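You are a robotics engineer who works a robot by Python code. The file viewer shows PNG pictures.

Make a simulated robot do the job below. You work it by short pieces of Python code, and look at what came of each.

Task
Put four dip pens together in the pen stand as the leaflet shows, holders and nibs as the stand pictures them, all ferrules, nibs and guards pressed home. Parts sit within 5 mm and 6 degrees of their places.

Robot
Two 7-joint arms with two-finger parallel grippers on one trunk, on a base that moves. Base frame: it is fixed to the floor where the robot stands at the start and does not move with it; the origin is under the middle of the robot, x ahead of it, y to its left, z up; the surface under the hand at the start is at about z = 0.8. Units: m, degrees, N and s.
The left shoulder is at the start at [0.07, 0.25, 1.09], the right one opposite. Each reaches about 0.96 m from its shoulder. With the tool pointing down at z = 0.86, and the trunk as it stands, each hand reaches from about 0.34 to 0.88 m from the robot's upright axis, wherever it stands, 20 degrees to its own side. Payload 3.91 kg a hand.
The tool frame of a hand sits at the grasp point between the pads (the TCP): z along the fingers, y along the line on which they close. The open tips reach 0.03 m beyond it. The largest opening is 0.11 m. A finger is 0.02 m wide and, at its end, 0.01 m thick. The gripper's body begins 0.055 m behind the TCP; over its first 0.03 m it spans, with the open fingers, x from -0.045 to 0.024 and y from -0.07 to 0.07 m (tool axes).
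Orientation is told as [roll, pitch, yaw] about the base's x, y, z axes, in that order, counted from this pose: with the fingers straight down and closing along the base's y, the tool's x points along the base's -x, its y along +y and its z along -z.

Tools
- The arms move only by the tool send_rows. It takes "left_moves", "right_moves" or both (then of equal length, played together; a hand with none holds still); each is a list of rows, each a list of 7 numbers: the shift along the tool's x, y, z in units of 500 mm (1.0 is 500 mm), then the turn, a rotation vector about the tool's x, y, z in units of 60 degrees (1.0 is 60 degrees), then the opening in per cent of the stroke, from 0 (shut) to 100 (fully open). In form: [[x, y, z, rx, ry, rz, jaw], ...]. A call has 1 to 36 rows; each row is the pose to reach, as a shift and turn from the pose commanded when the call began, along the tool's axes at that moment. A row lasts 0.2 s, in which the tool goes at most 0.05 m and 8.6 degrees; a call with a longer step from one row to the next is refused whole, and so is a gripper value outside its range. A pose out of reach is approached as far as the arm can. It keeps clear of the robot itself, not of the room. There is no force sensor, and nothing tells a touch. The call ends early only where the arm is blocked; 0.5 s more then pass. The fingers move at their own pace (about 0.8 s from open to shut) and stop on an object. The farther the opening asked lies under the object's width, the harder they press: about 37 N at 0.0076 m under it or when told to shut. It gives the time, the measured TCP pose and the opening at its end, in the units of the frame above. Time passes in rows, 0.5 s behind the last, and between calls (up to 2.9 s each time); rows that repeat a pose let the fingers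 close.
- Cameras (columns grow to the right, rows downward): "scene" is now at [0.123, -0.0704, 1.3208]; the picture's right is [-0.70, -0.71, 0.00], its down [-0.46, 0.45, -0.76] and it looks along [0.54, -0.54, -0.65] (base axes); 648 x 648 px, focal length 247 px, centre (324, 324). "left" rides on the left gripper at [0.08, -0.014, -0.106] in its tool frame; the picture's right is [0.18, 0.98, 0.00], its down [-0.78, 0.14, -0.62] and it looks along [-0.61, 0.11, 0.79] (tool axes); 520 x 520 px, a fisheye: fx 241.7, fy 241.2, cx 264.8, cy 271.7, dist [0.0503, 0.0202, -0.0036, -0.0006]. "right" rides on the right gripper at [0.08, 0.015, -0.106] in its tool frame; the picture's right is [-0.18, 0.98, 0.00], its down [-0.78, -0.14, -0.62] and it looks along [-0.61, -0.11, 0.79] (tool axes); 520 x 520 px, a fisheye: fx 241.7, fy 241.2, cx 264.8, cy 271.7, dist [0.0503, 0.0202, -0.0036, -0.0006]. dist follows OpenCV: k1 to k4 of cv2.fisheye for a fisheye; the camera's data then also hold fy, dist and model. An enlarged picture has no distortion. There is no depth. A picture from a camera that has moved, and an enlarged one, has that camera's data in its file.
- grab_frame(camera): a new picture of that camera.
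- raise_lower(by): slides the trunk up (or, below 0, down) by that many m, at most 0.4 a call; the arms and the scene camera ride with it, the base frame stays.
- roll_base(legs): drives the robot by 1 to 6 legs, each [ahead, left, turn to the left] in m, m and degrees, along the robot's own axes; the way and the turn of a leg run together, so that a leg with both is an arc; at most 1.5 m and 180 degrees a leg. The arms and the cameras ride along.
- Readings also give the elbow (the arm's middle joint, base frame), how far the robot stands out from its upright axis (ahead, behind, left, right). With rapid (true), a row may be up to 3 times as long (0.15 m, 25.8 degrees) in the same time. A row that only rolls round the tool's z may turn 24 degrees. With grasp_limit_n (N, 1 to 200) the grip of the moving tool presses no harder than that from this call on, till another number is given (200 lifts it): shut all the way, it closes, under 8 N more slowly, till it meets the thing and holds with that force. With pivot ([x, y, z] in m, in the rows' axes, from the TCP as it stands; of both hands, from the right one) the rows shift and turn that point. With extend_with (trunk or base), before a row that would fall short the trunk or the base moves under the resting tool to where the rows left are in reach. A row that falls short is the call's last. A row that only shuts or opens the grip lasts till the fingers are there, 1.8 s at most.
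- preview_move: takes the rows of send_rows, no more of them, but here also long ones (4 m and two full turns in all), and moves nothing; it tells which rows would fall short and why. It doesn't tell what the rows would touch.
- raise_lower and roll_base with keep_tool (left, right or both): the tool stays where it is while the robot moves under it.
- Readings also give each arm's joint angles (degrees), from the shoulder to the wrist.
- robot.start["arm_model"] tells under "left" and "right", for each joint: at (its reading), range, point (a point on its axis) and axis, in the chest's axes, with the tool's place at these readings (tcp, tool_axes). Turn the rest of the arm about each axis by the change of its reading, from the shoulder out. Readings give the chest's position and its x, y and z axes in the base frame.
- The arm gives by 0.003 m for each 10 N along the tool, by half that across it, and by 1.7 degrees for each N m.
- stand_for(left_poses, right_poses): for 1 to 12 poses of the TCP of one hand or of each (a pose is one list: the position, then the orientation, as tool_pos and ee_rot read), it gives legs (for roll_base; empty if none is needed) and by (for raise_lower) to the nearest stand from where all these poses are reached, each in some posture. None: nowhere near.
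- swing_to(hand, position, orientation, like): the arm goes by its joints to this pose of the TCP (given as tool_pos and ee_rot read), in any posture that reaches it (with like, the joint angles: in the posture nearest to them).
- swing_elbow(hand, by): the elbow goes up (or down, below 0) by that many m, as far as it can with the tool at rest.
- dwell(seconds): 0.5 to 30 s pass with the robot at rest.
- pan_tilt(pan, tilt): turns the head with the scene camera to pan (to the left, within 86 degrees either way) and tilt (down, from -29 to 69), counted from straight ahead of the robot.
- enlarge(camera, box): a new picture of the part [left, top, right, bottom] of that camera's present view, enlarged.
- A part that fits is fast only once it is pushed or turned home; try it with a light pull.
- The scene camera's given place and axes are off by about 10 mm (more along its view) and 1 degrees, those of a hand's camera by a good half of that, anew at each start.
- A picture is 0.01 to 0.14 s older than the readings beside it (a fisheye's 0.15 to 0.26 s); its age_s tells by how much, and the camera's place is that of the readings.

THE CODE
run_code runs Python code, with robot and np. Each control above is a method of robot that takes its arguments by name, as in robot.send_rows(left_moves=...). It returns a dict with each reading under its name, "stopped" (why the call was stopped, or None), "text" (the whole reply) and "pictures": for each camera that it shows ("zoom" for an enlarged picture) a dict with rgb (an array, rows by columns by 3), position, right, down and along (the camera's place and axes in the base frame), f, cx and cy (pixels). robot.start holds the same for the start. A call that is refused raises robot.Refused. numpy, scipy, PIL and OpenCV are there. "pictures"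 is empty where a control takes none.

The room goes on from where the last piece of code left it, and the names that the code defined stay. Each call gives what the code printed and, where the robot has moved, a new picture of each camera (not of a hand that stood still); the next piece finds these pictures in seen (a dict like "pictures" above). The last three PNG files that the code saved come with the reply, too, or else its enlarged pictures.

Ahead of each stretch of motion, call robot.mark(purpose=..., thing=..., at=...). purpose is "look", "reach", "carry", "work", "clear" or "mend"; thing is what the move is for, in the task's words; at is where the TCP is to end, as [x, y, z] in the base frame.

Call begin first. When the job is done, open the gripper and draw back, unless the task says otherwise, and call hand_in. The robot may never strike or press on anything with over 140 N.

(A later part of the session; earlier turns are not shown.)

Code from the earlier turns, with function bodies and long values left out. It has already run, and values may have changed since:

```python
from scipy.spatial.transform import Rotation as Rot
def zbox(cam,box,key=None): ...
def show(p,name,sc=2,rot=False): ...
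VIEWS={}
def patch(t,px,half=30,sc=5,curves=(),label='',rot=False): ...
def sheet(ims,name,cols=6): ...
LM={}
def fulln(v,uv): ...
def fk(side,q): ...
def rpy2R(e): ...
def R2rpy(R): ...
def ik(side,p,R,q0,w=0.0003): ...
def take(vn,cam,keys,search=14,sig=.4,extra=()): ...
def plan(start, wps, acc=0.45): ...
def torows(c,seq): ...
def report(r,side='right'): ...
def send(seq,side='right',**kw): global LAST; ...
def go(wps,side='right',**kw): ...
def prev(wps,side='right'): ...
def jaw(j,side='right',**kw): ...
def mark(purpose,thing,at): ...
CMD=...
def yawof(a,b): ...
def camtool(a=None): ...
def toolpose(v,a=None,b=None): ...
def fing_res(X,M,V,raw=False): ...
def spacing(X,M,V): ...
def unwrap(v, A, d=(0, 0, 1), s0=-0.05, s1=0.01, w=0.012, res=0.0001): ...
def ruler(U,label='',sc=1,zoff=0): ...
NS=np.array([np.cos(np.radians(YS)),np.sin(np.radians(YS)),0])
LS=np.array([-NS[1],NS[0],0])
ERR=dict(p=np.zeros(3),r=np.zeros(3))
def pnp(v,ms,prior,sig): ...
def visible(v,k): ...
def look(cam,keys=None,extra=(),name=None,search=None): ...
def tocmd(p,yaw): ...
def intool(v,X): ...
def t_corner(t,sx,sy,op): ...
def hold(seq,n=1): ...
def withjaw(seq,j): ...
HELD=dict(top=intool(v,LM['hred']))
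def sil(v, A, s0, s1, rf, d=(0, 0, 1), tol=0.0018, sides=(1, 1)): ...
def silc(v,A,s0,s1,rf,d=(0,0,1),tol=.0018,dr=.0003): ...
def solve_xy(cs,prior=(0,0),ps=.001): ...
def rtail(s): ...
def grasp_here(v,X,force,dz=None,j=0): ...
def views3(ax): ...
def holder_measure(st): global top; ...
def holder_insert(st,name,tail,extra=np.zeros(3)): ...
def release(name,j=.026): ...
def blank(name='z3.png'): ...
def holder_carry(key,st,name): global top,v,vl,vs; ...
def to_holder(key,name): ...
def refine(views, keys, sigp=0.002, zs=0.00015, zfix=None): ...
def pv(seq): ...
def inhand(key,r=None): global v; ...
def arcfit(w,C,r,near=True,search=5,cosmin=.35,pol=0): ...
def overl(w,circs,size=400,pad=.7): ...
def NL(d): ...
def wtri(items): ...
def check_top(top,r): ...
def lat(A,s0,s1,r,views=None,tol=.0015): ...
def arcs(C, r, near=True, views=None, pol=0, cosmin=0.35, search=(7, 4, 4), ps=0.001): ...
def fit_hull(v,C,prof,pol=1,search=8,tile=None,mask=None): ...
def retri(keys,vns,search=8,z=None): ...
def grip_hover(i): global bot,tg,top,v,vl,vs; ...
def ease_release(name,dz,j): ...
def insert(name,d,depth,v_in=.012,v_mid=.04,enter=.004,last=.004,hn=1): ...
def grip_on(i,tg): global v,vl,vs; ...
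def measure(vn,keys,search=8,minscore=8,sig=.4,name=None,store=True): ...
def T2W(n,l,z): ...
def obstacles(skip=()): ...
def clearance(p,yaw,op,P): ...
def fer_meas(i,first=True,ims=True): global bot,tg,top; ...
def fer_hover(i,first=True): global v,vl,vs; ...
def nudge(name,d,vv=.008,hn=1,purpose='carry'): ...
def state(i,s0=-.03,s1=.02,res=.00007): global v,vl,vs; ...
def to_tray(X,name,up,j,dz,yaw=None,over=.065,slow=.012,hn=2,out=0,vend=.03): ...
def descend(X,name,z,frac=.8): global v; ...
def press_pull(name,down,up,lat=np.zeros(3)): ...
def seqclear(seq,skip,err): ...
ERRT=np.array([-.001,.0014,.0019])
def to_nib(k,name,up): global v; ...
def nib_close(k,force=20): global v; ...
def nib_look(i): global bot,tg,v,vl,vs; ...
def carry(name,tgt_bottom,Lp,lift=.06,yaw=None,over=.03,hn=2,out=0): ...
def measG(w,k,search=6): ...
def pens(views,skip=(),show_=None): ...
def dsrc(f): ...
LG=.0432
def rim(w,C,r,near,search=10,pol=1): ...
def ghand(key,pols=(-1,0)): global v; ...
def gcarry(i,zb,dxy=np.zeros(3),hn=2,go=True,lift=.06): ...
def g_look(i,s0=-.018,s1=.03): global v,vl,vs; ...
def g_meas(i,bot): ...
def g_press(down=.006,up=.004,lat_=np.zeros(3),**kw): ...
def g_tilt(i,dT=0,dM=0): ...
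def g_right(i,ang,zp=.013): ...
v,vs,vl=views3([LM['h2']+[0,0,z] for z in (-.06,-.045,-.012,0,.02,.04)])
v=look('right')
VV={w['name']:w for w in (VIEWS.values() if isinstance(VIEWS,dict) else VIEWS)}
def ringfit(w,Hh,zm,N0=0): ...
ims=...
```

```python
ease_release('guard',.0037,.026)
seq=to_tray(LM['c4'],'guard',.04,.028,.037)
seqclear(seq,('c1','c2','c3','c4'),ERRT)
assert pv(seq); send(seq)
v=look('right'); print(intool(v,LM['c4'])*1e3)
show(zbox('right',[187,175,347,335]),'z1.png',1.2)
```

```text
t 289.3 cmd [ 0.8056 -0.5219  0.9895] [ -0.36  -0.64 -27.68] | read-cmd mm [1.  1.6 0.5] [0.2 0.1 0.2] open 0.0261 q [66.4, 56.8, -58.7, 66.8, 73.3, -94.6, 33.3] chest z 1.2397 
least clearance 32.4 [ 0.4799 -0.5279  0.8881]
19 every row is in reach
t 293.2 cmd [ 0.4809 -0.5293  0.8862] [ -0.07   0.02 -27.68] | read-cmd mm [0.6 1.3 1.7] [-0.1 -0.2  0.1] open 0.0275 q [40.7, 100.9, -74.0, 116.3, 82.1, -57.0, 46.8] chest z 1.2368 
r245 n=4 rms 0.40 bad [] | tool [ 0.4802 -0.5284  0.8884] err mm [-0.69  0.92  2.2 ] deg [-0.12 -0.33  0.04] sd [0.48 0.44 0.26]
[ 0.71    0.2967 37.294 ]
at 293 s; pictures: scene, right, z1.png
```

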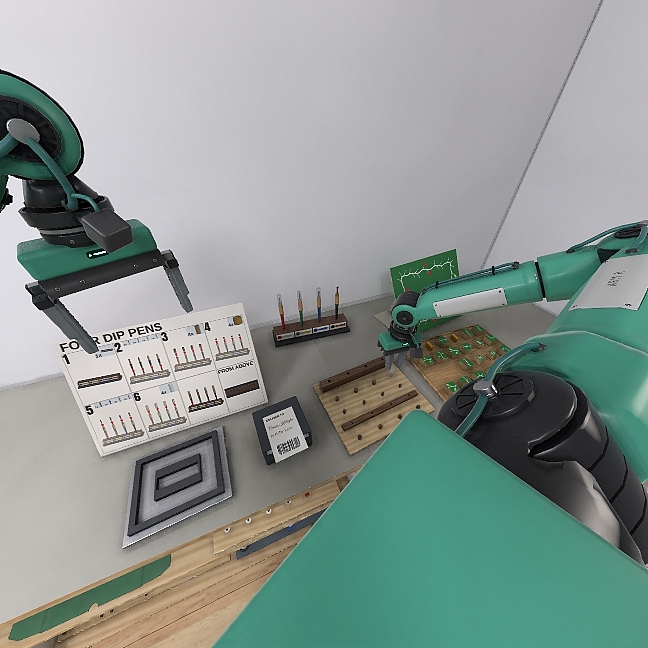

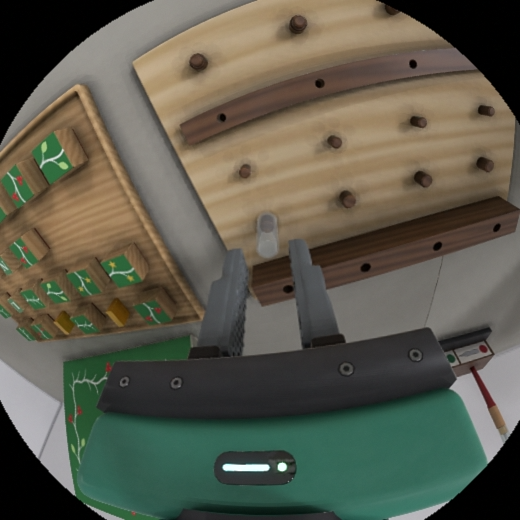

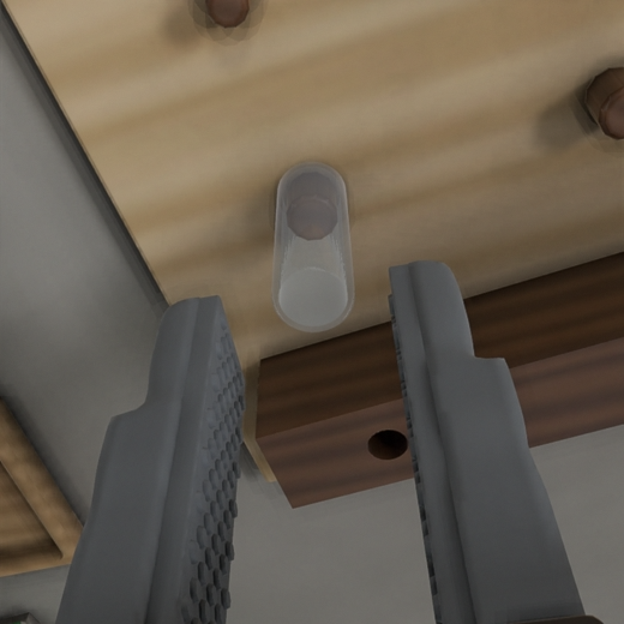

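```python
descend(LM['c4'],'guard',LM['c4'][2]-.002,frac=.7)
jaw(0,grasp_limit_n=30)
ghand('c4')
```

```text
t 294.7 cmd [ 0.4807 -0.529   0.8469] [ -0.07   0.02 -27.68] | read-cmd mm [-0.8  0.9  0.7] [-0.1 -0.2  0.1] open 0.0275 q [38.2, 97.5, -76.3, 113.5, 78.8, -53.1, 48.3] chest z 1.2368 
r246 n=3 rms 0.73 bad [] | tool [ 0.4796 -0.5284  0.8505] err mm [-1.11  0.54  3.65] deg [-0.25 -0.23  0.07] sd [0.44 0.39 0.23]
[-0.0505  0.6147 -0.5487] tips over tray 12.5
t 295.5 cmd [ 0.4807 -0.529   0.8469] [ -0.07   0.02 -27.68] | read-cmd mm [-0.5  0.7  0.3] [-0.1  0.2  0.1] open 0.0141 q [38.2, 97.4, -76.3, 113.3, 79.1, -53.2, 47.9] chest z 1.2368 
r247 n=1 rms 0.06 bad [] | tool [ 0.4792 -0.5288  0.8501] err mm [-1.46  0.12  3.27] deg [-0.29 -0.2   0.07] sd [0.6  0.66 0.86]
top moved [ 0.23 -0.95  0.  ] bottom moved [ 1.16 -0.95  0.  ] res 1.31 1.29
in hand top [-0.4   0.19 -0.93] bottom [-1.11  0.36 42.27] ax [ 0.0164 -0.004  -0.9999]
at 296 s; pictures: scene, right, z2.png, z1.png
```

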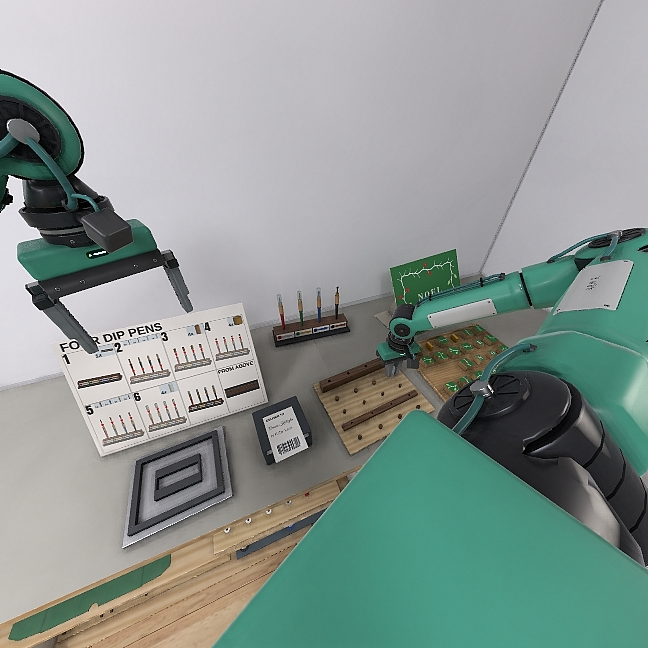

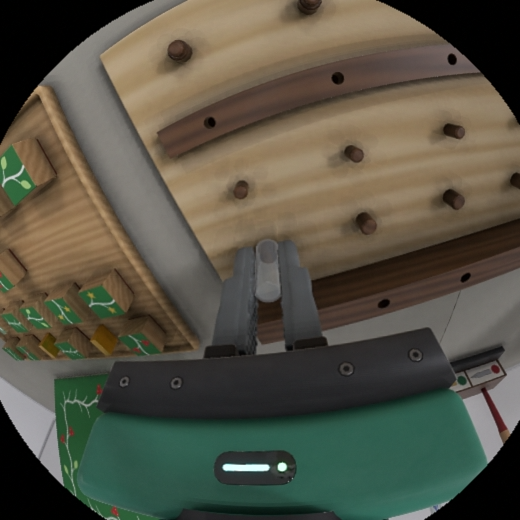

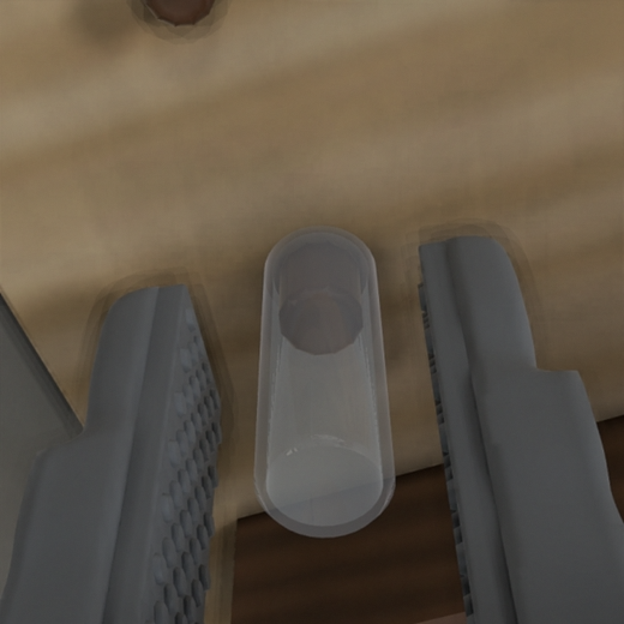

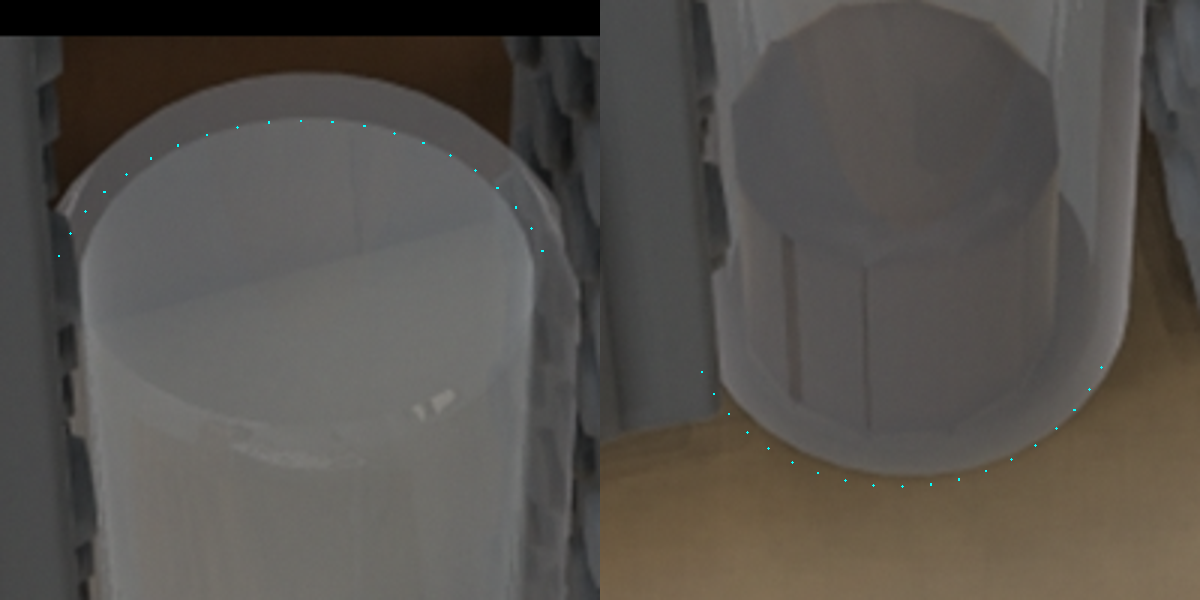

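```python
ERR['p']=np.array([-.0011,.0006,.0014])
ghand('c4')
print(v.keys())
```

```text
r248 n=2 rms 0.09 bad [] | tool [ 0.4797 -0.5282  0.8491] err mm [-1.01  0.73  2.24] deg [-0.26 -0.22  0.07] sd [0.44 0.4  0.24]
top moved [ 1.12 -0.52  0.  ] bottom moved [ 1.01 -0.55  0.  ] res 0.73 0.62
in hand top [-1.17 -0.13 -1.95] bottom [-0.85 -0.01 41.25] ax [-0.0076 -0.0028 -1.    ]
dict_keys(['cam', 'meta', 'rgb', 'tiles', 'name', 'read', 'meta0', 'cmd', 'ms', 'pt', 'Rt'])
at 296 s; pictures: z1.png
```

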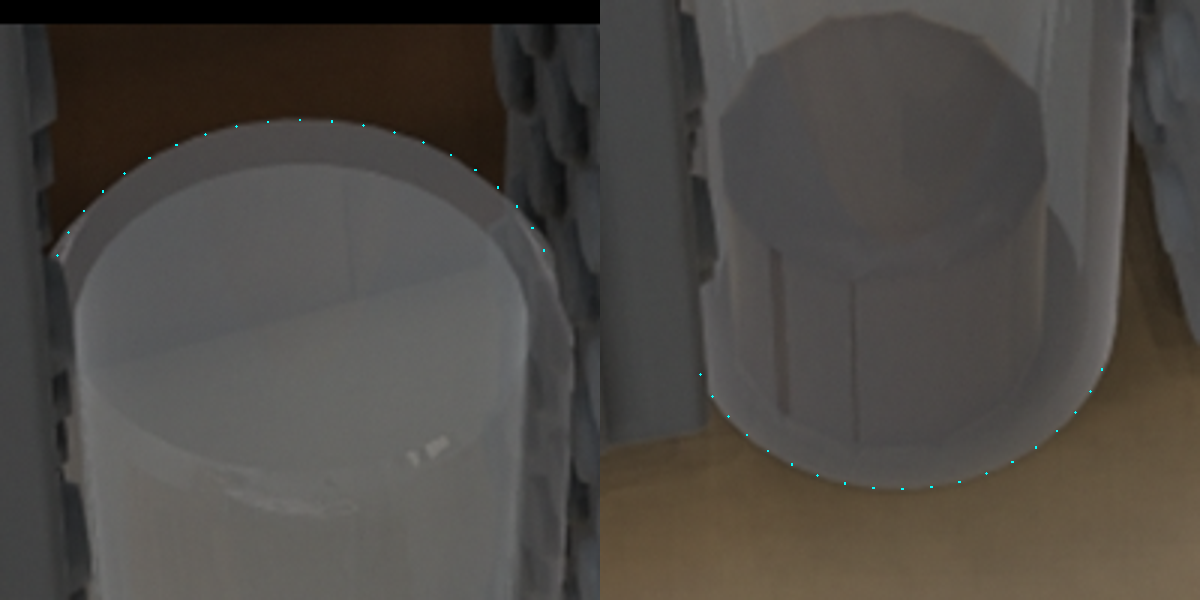

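```python
HELD['top']=np.array([-.0009,-.0001,-.0023]); a=np.array([-.0009+.00067,-.0001,-LG]); HELD['ax']=a/np.linalg.norm(a)
ERRS=np.array([-.0013,.0009,.0020])
LM['h4'][:2]=LM['G4'][:2]
gcarry(4,.0018,dxy=.0005*NS-.0001*LS)
bot=g_look(4)
g_meas(4,bot)
F,m1=rim(v,LM['h4']+np.array([0,0,-.0007]),.006,True,pol=-1,search=7)
M,m2=rim(v,v['pt']+v['Rt']@(HELD['top']-LG*HELD['ax']),.0075,True,pol=0,search=5)
print('ferrule',NL(F-LM['h4']),'mouth-ferrule',NL(M-F),m1['res'],m2['res'])
sheet([patch(m['tile'],m['px'],100,3,[m['P']],'',rot=True) for m in (m1,m2)],'z2.png')
```

```text
28 every row is in reach
t 301.2 cmd [ 0.7742 -0.5824  1.0025] [ -0.07   0.02 -27.68] | read-cmd mm [0.2 3.  1.8] [-0.1  0.2  0.1] open 0.014 q [67.6, 62.5, -59.4, 65.6, 76.2, -95.1, 27.4] chest z 1.2352 
r249 n=4 rms 0.35 bad [] | tool [ 0.773  -0.5812  1.0042] err mm [-1.26  1.22  1.65] deg [-0.01  0.    0.08] sd [0.59 0.51 0.4 ]
s250 n=12 rms 0.68 bad []
l251 n=6 rms 0.55 bad []
predicted mouth [0.38 0.15 1.45]
   G1 N,L,z [ -0.27  -0.13 106.97] sd [0.21 0.2  0.08] seen ['s250', 'l251', 'r249']
   G2 N,L,z [ -0.1   -0.21 107.  ] sd [0.18 0.19 0.07] seen ['s250', 'l251', 'r249']
   G3 N,L,z [ -0.2   -0.29 107.  ] sd [0.18 0.17 0.08] seen ['s250', 'l251', 'r249']
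   G4 N,L,z [ -0.22  -0.29 106.98] sd [0.18 0.15 0.08] seen ['s250', 'l251', 'r249']
   cost 4.0
   err [-1.6659  1.901   2.2943] [-0.224  -0.0899  0.0554]
tool err [-1.67  1.9   2.29] mouth - G [-0.14  0.55  2.12] G-h [ -0.03  -0.09 -11.02]
mouth by rim [-0.12  0.51  2.1 ] cork top by rim [  0.68  -0.39 -11.02] in hand [-0.72  0.05 40.9 ] 0.9146144603701746 0.8906588906292532
    r249 c 0.26 dr 0.03 sc 7    s250 c 0.20 dr -0.14 sc 78    l251 c 0.34 dr -0.13 sc 86 -> NL [-0.18 -0.21]
mouth - ferrule [0.06 0.71 2.1 ]
ferrule [ 0.02 -0.32 -0.7 ] mouth-ferrule [-0.14  0.83  2.8 ] 0.49466420717045834 0.9146144603701746
at 301 s; pictures: scene, right, z1.png, z2.png
```

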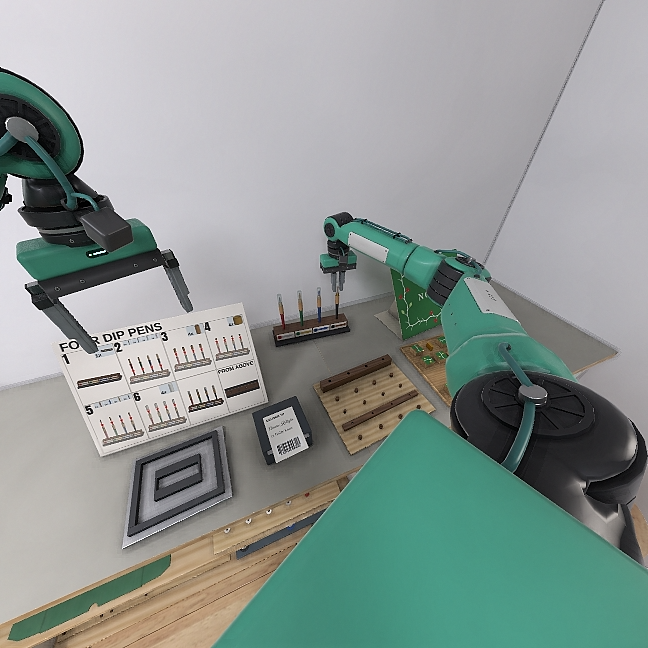

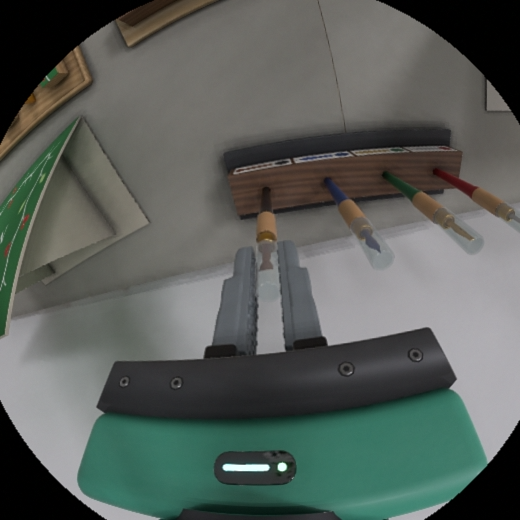

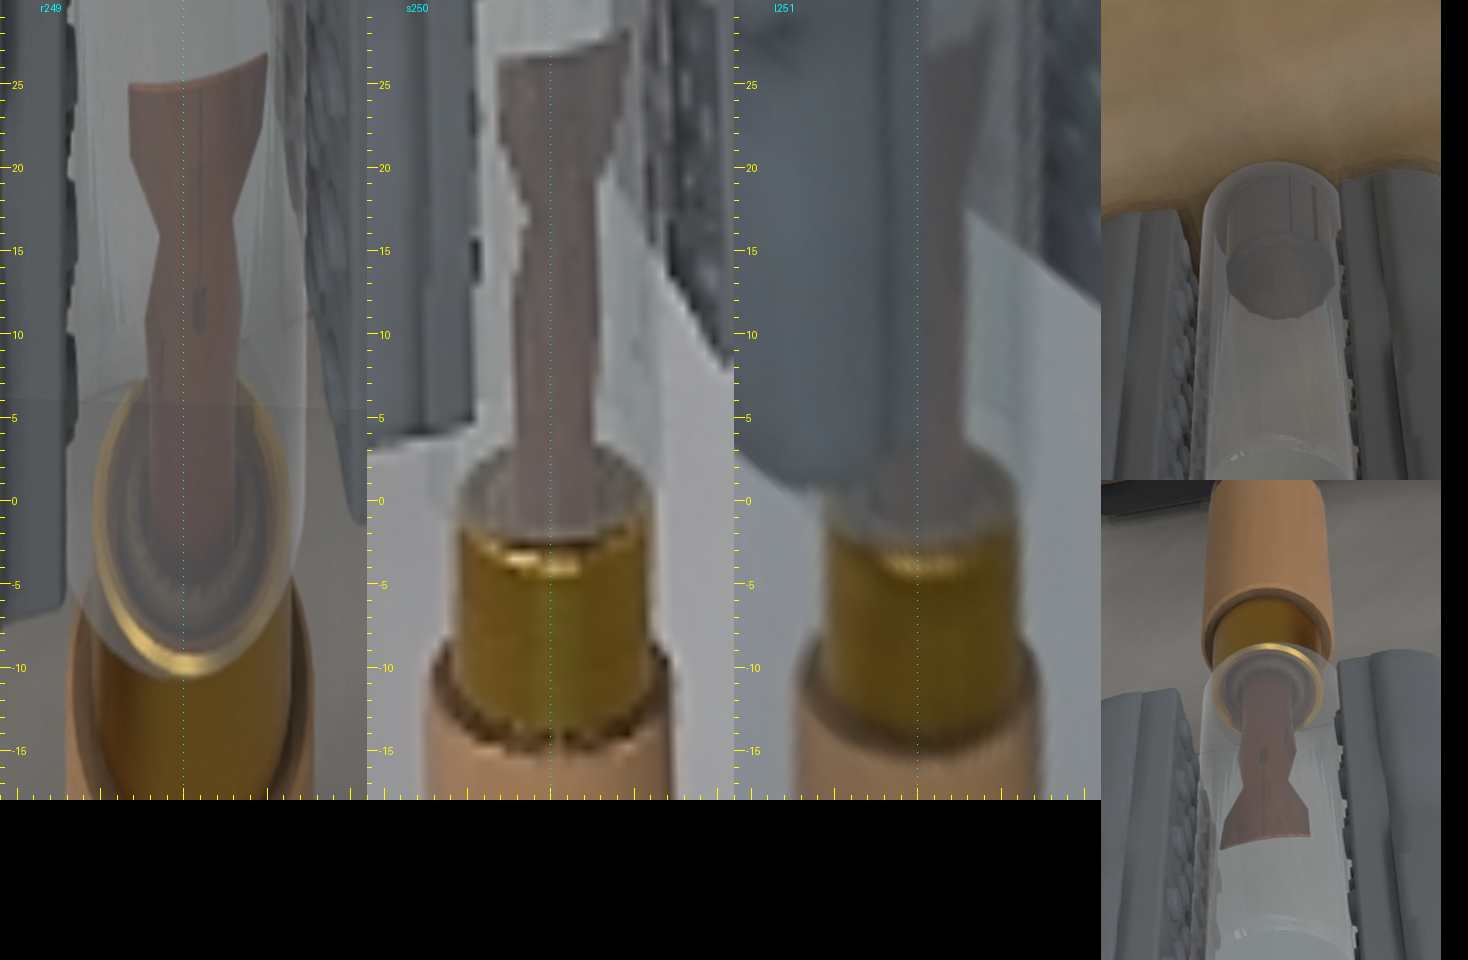

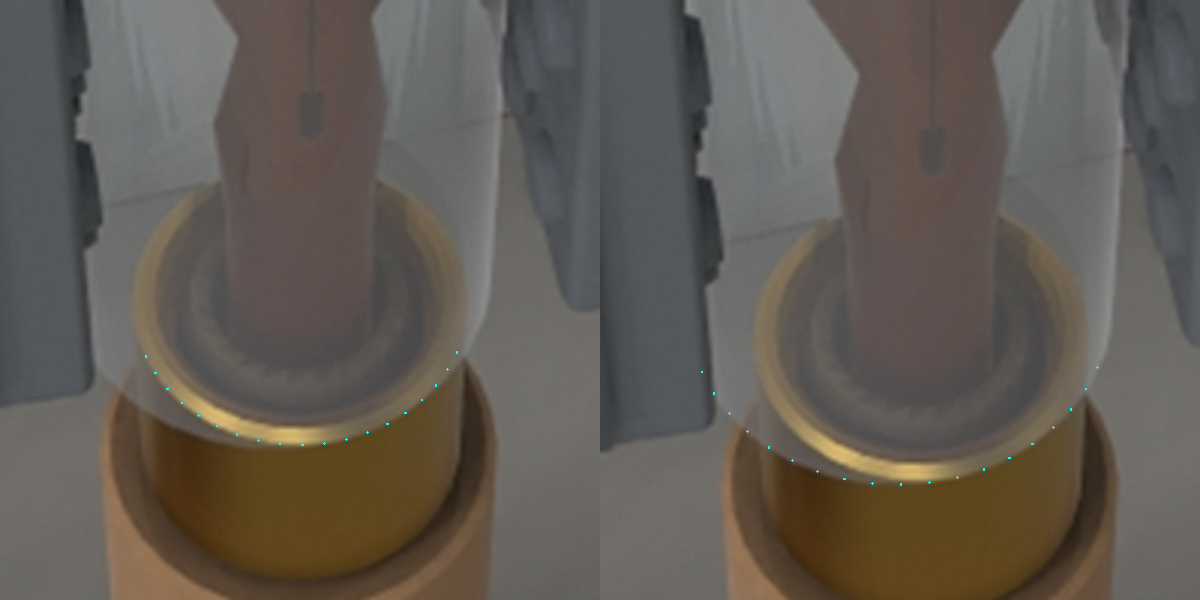

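```python
insert('guard', -.00065*LS-np.array([0,0,.0022]), .0098, v_in=.006, v_mid=.012, hn=1)
bot=g_look(4,s0=-.025,s1=.04)
pens([vs,vl,v],skip=('G4',))
```

```text
t 303.1 cmd [ 0.7739 -0.583   0.9905] [ -0.07   0.02 -27.68] | read-cmd mm [-0.2  3.5  9.9] [-0.  -0.2  0.1] open 0.0138 q [67.1, 62.1, -59.3, 64.7, 76.1, -94.4, 26.8] chest z 1.2366 
r252 n=4 rms 0.25 bad [] | tool [ 0.7729 -0.5808  1.0011] err mm [-1.05  2.13 10.58] deg [-0.04 -0.31  0.05] sd [0.72 0.56 0.47]
s253 n=12 rms 0.78 bad []
l254 n=6 rms 0.76 bad []
predicted mouth [ 0.35  0.48 -1.62]
   G1 N,L,z [ -0.39  -0.11 106.97] sd [0.21 0.2  0.08] seen ['s253', 'l254', 'r252']
   G2 N,L,z [ -0.16  -0.18 107.01] sd [0.18 0.19 0.07] seen ['s253', 'l254', 'r252']
   G3 N,L,z [ -0.17  -0.28 107.  ] sd [0.18 0.18 0.08] seen ['s253', 'l254', 'r252']
   G4 N,L,z [ -0.93   0.42 106.96] sd [0.19 0.17 0.08] seen ['s253', 'l254', 'r252']
   cost 6.2
   err [-1.2805  2.6198 11.1041] [-0.1996 -0.3541  0.0293]
at 303 s; pictures: scene, right, z1.png
```

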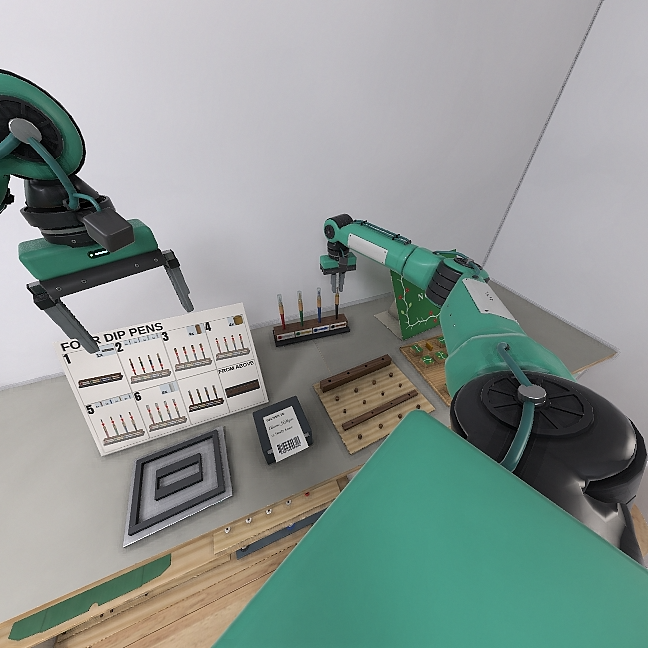

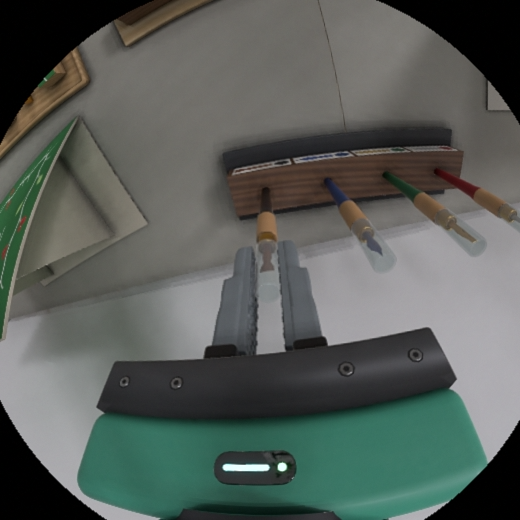

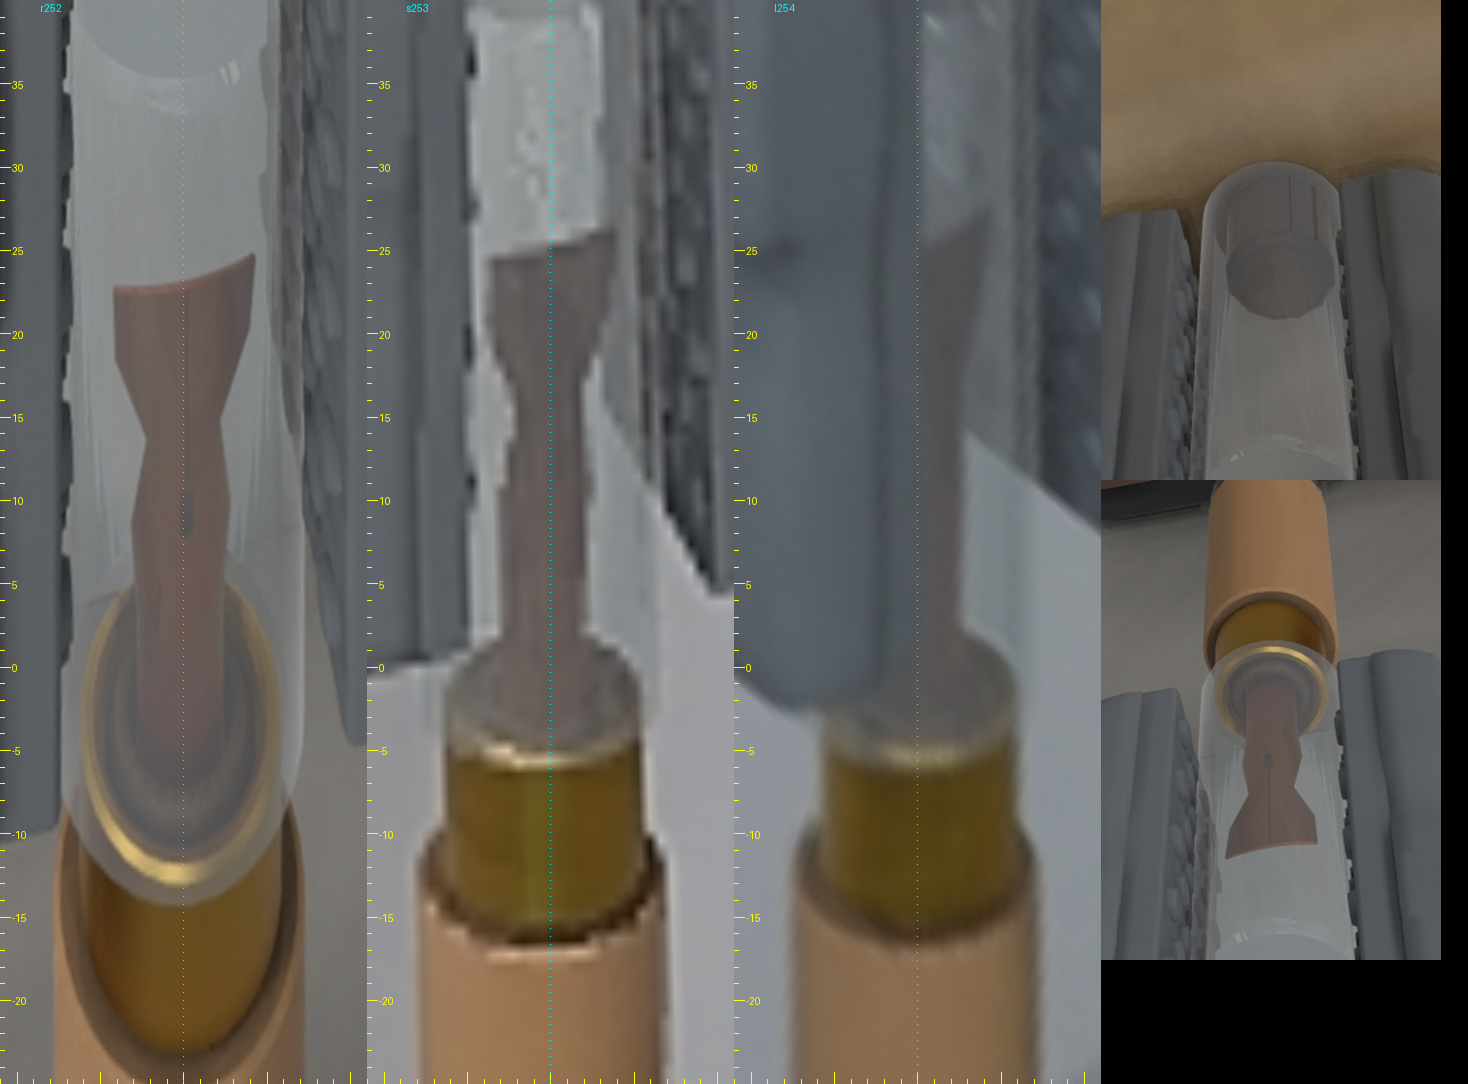

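```python
def g_diff(i,N0=0):
    Hh=LM['h%d'%i]
    F,m1=rim(v,Hh+np.array([0,0,-.0007])+N0*NS,.006,True,pol=-1,search=8)
    M,m2=rim(v,v['pt']+v['Rt']@(HELD['top']-LG*HELD['ax']),.0075,True,pol=0,search=5)
    print('ferrule',NL(F-Hh),'mouth',NL(M-Hh),'mouth-ferrule',NL(M-F),round(m1['res'],2),round(m2['res'],2),'in hand',np.round(intool(v,M)*1e3,2))
    return [patch(m['tile'],m['px'],100,3,[m['P']],v['name'],rot=True) for m in (m1,m2)]
ims=g_diff(4,-.001)
nudge('guard',np.array([0,0,.0108]),vv=.02,hn=2,purpose='mend')
ERR['p']=ERRS.copy()
bot=g_look(4)
pens([vs,vl,v])
ims+=g_diff(4)
sheet(ims,'z2.png',2)
```

```text
ferrule [-1.27  0.62 -0.7 ] mouth [-0.29  0.64 -1.09] mouth-ferrule [ 0.98  0.02 -0.39] 0.34 0.66 in hand [-0.39 -0.09 40.9 ]
t 304.2 cmd [ 0.7739 -0.583   1.0013] [ -0.07   0.02 -27.68] | read-cmd mm [1.2 0.8 2. ] [-0.1  0.2  0.1] open 0.0136 q [67.3, 62.3, -59.2, 65.2, 75.9, -95.0, 27.1] chest z 1.2365 
r255 n=4 rms 0.19 bad [] | tool [ 0.7727 -0.5818  1.0027] err mm [-1.28  1.16  1.41] deg [-0.26 -0.29  0.07] sd [0.59 0.52 0.42]
s256 n=12 rms 0.63 bad []
l257 n=6 rms 0.79 bad []
predicted mouth [ 0.65 -0.62  0.02]
   G1 N,L,z [ -0.49  -0.06 106.97] sd [0.21 0.2  0.08] seen ['s256', 'l257', 'r255']
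   G2 N,L,z [ -0.28  -0.13 107.01] sd [0.19 0.19 0.07] seen ['s256', 'l257', 'r255']
   G3 N,L,z [ -0.22  -0.23 107.  ] sd [0.18 0.17 0.08] seen ['s256', 'l257', 'r255']
   G4 N,L,z [ -0.21  -0.3  106.99] sd [0.18 0.15 0.08] seen ['s256', 'l257', 'r255']
   cost 3.4
   err [-1.0646  1.4948  1.9442] [-0.3624 -0.1872  0.0504]
ferrule [-0.29 -0.41 -0.7 ] mouth [ 0.21 -0.51  0.55] mouth-ferrule [ 0.5  -0.11  1.25] 0.94 1.24 in hand [-0.23 -0.18 40.9 ]
at 304 s; pictures: scene, z1.png, z2.png
```

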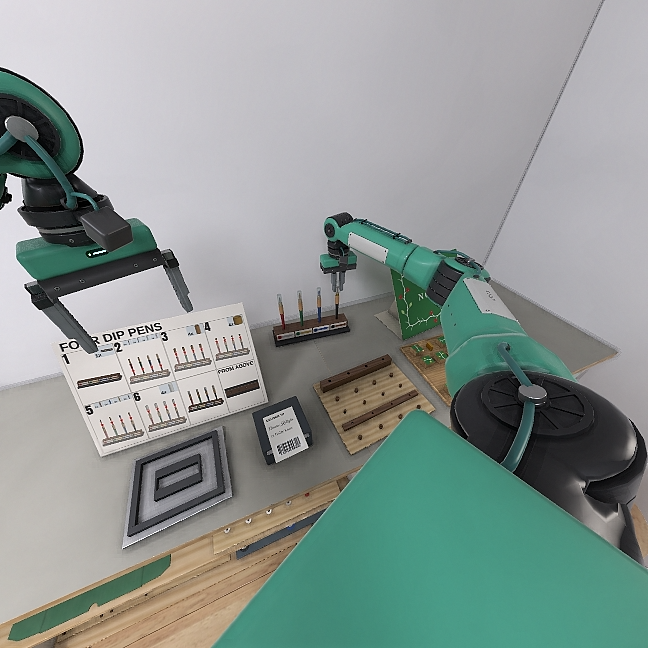

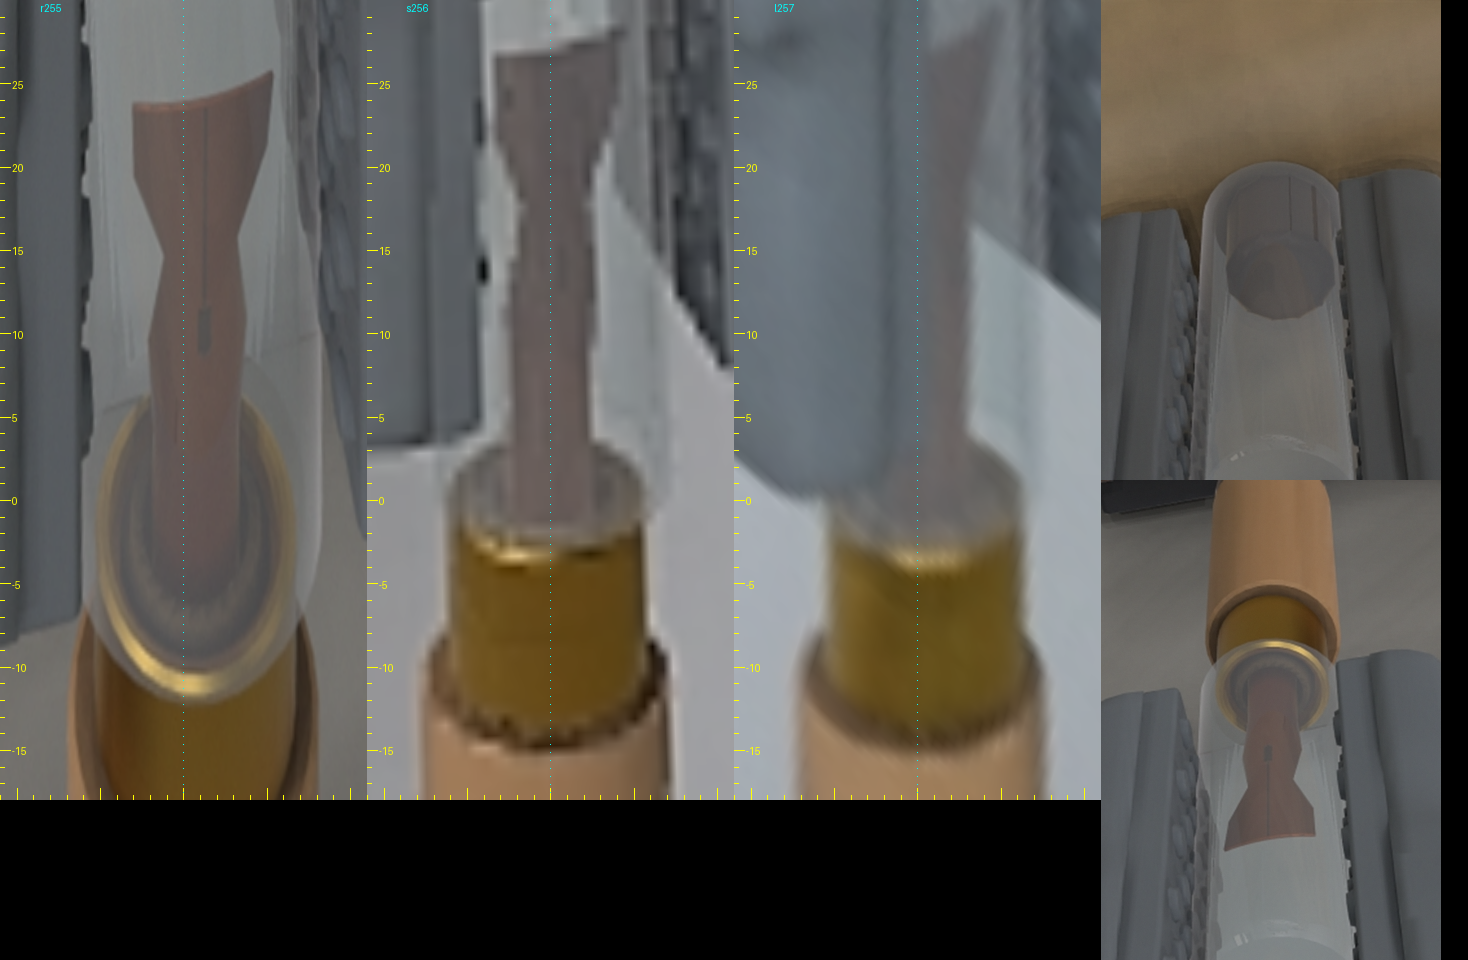

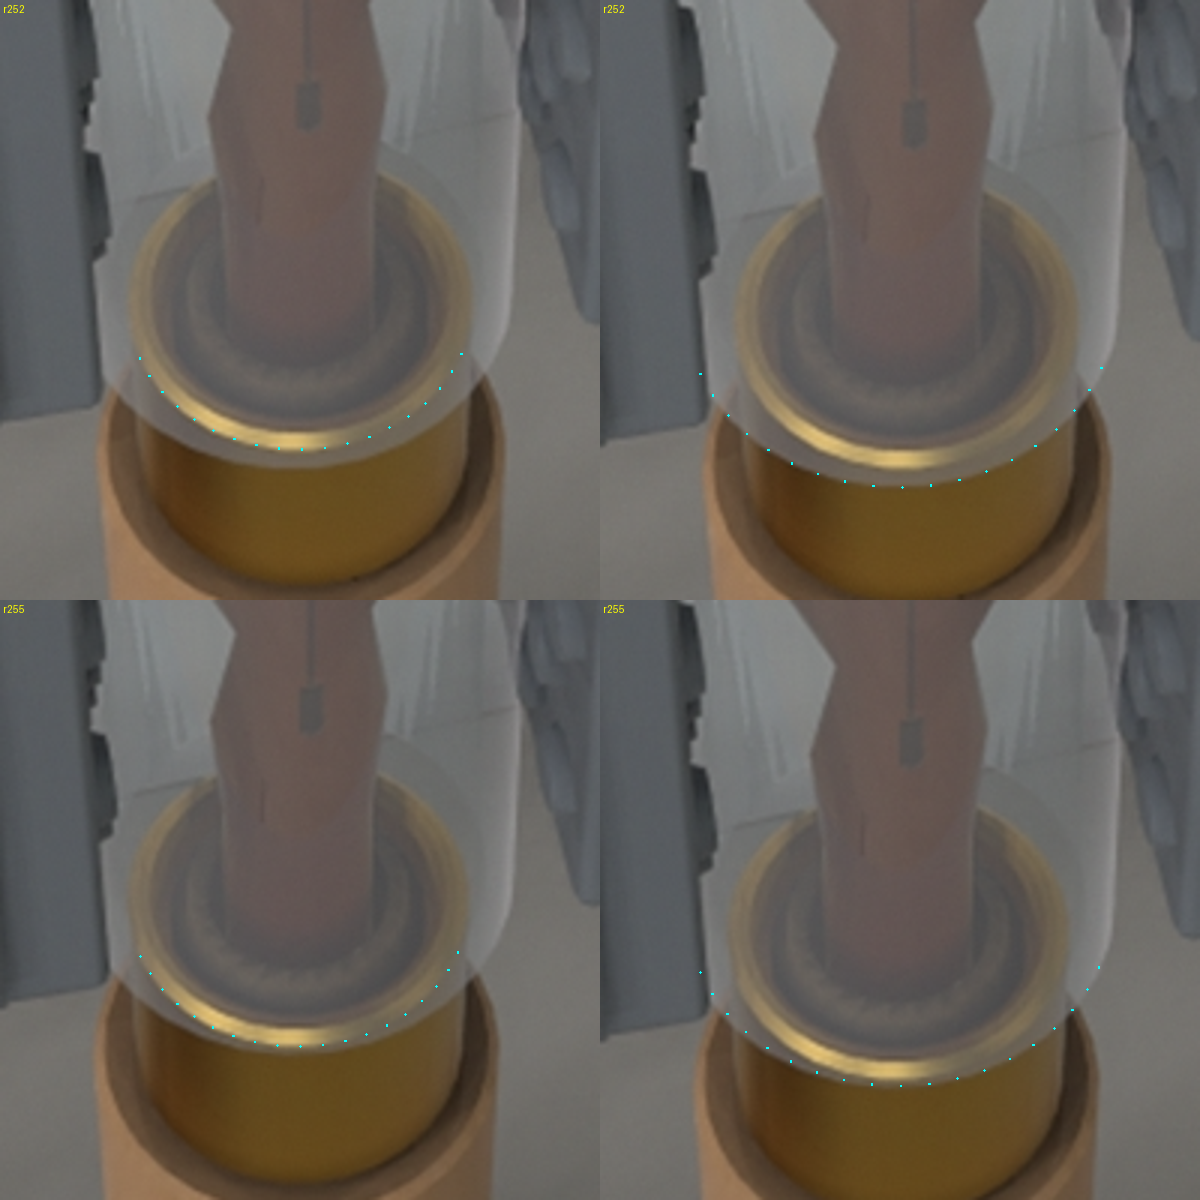

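```python
c=CMD['right']['p']-.00065*NS+.0001*LS
mark('mend','guard',c+ERRS-[0,0,.0033])
send(hold(plan(CMD['right'],[dict(p=c,v=.004),dict(p=c-[0,0,.0033],v=.006)]),2))
bot=g_look(4)
pens([vs,vl,v])
sheet(g_diff(4),'z2.png',2)
```

```text
t 305.6 cmd [ 0.7734 -0.5826  0.998 ] [ -0.07   0.02 -27.68] | read-cmd mm [-0.   0.5  3.3] [-0.   0.1  0.1] open 0.0136 q [67.0, 62.5, -59.1, 65.5, 76.0, -94.8, 27.2] chest z 1.2366 
r258 n=4 rms 0.39 bad [] | tool [ 0.7718 -0.5814  1.0018] err mm [-1.58  1.15  3.82] deg [-0.21 -0.26  0.06] sd [0.63 0.57 0.44]
s259 n=12 rms 0.37 bad []
l260 n=6 rms 0.32 bad []
predicted mouth [-0.3  -0.65 -0.87]
   G1 N,L,z [ -0.36  -0.08 106.98] sd [0.21 0.19 0.07] seen ['s259', 'l260', 'r258']
   G2 N,L,z [ -0.16  -0.2  107.01] sd [0.18 0.19 0.07] seen ['s259', 'l260', 'r258']
   G3 N,L,z [ -0.15  -0.32 107.  ] sd [0.18 0.17 0.08] seen ['s259', 'l260', 'r258']
   G4 N,L,z [ -0.42   0.14 106.97] sd [0.18 0.16 0.08] seen ['s259', 'l260', 'r258']
   cost 3.4
   err [-1.6098  1.4468  4.1879] [-0.3039 -0.2445  0.0447]
ferrule [-0.26  0.4  -0.7 ] mouth [-0.92 -0.54 -0.51] mouth-ferrule [-0.66 -0.93  0.19] 0.54 0.75 in hand [-0.19 -0.07 40.9 ]
at 306 s; pictures: scene, z1.png, z2.png
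```

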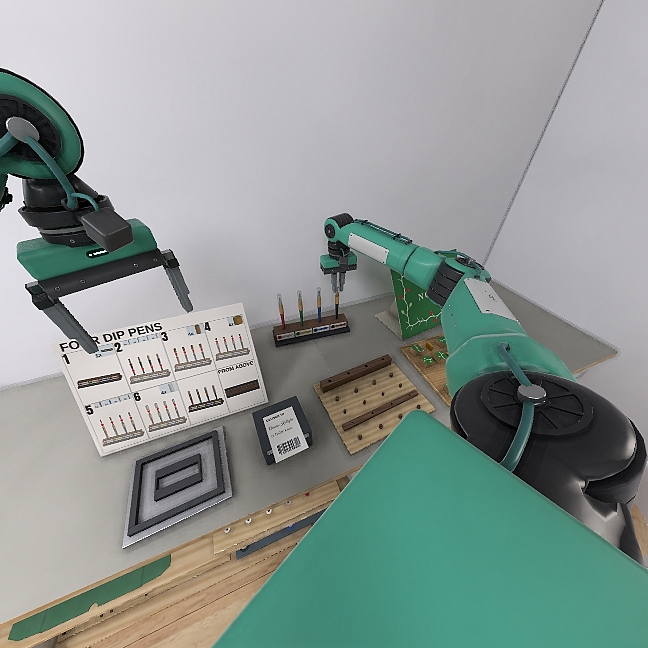

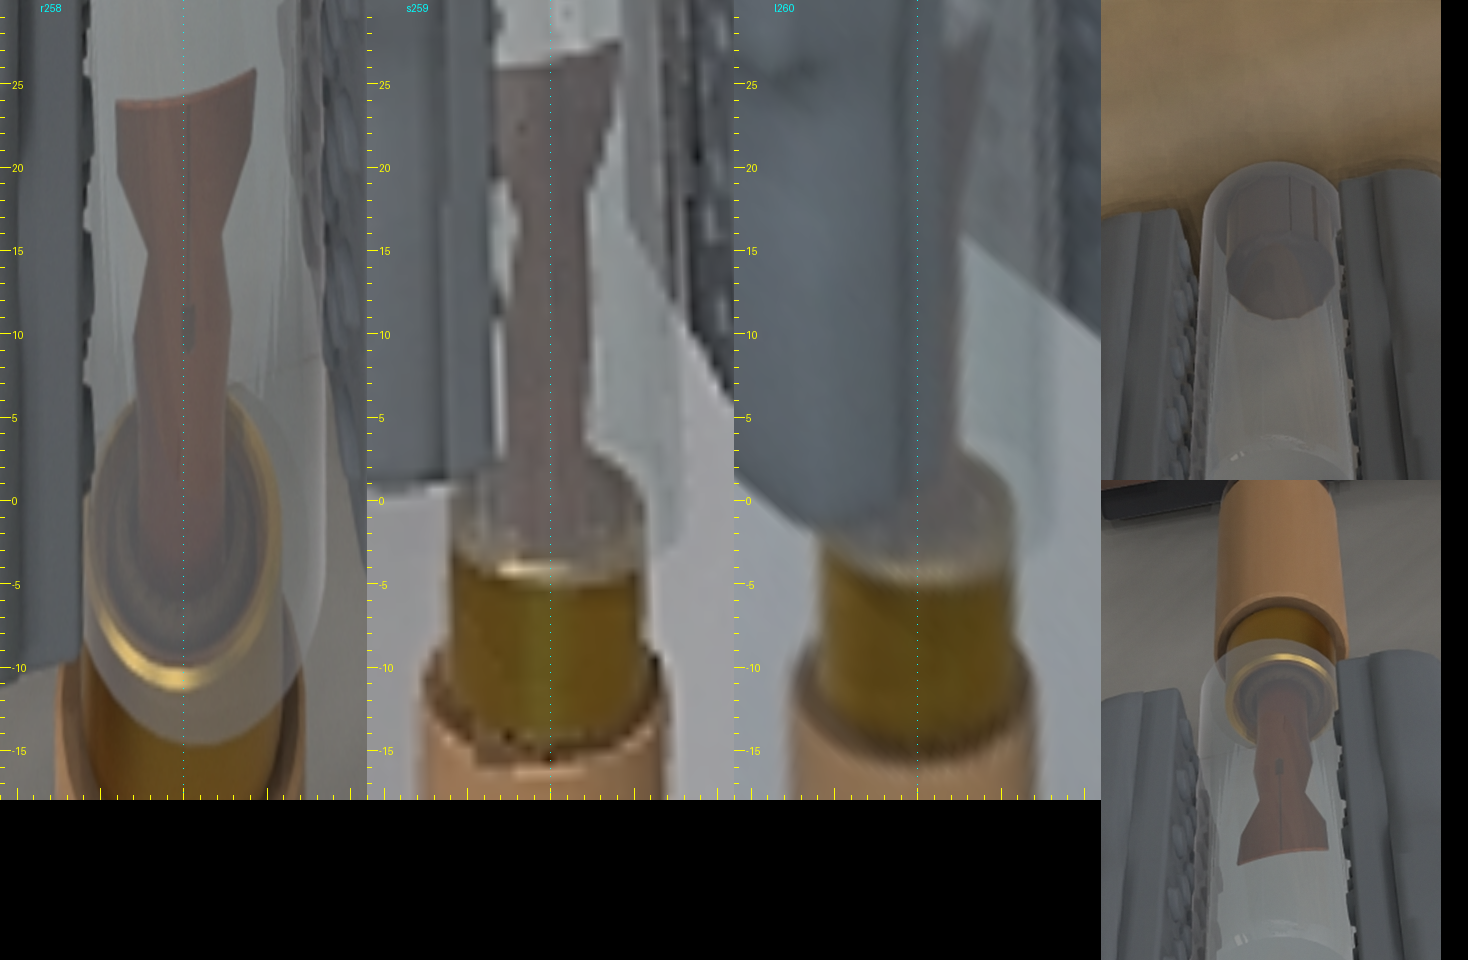

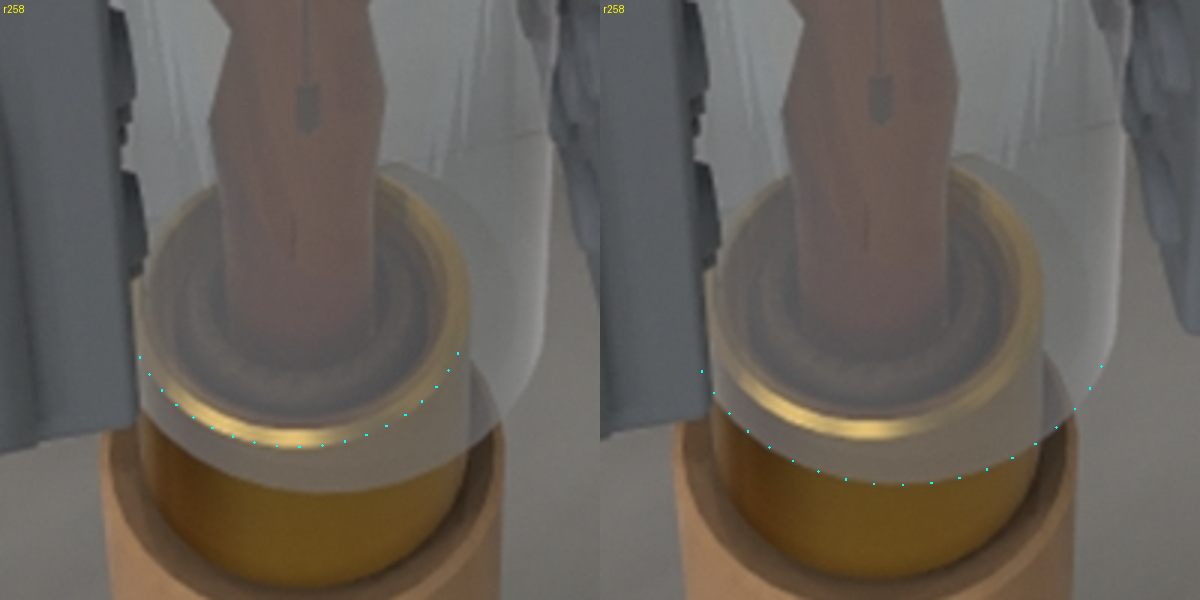

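```python
mo=np.array([-.0002,-.00007,.0409]); a=HELD['top']-mo; HELD['ax']=a/np.linalg.norm(a); HELD['top']=mo+LG*HELD['ax']
c=dict(CMD['right']); R_up=c['R'].copy(); mouth0=c['p']+c['R']@mo
def gp(mouth,ang):
    R=Rot.from_rotvec(np.radians(ang)*LS).as_matrix()@R_up
    return dict(p=mouth-R@mo,R=R,j=0.)
Zv=lambda z:np.array([0,0,z])
sh=.00045*NS+.00015*LS
m1_=mouth0+Zv(.0042)+sh
seq=[gp(mouth0+Zv(.0015),0),gp(mouth0+Zv(.0036),-.6),gp(mouth0+Zv(.0042)+.4*sh,-2.4),gp(mouth0+Zv(.0042)+.8*sh,-4.6),gp(m1_,-6),gp(m1_,-6),gp(m1_,-6)]
mark('mend','guard',seq[-1]['p']+ERRS)
assert pv(seq); send(seq)
ERR['p']=ERRS.copy()
bot=g_look(4)
pens([vs,vl,v])
sheet(g_diff(4),'z2.png',2)
print('model mouth',NL(v['pt']+v['Rt']@mo-LM['h4']))
```

```text
7 every row is in reach
t 307.1 cmd [ 0.7701 -0.5807  1.002 ] [ -0.06  -5.98 -27.68] | read-cmd mm [-0.1  1.8  1.9] [0.3 0.2 0.1] open 0.0136 q [64.7, 65.8, -58.2, 72.1, 74.8, -89.5, 30.4] chest z 1.2366 
r261 n=4 rms 0.49 bad [] | tool [ 0.7686 -0.5794  1.0042] err mm [-1.49  1.27  2.18] deg [-0.01 -0.33  0.05] sd [0.6  0.59 0.43]
s262 n=12 rms 0.38 bad []
l263 n=6 rms 0.47 bad []
predicted mouth [-0.31 -0.28  1.71]
   G1 N,L,z [ -0.46  -0.05 106.98] sd [0.21 0.19 0.07] seen ['s262', 'l263', 'r261']
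   G2 N,L,z [ -0.23  -0.15 107.01] sd [0.19 0.19 0.07] seen ['s262', 'l263', 'r261']
   G3 N,L,z [ -0.19  -0.27 107.  ] sd [0.18 0.17 0.08] seen ['s262', 'l263', 'r261']
   G4 N,L,z [ -0.24  -0.21 106.98] sd [0.18 0.15 0.08] seen ['s262', 'l263', 'r261']
   cost 2.8
   err [-1.3793  1.3276  2.3057] [-0.0285 -0.2851  0.0391]
ferrule [-0.14 -0.22 -0.7 ] mouth [-0.54 -0.5   1.83] mouth-ferrule [-0.4  -0.28  2.53] 0.96 0.99 in hand [ 0.08 -0.37 40.87]
model mouth [-0.27 -0.2   1.83]
at 307 s; pictures: scene, right, z1.png, z2.png
```

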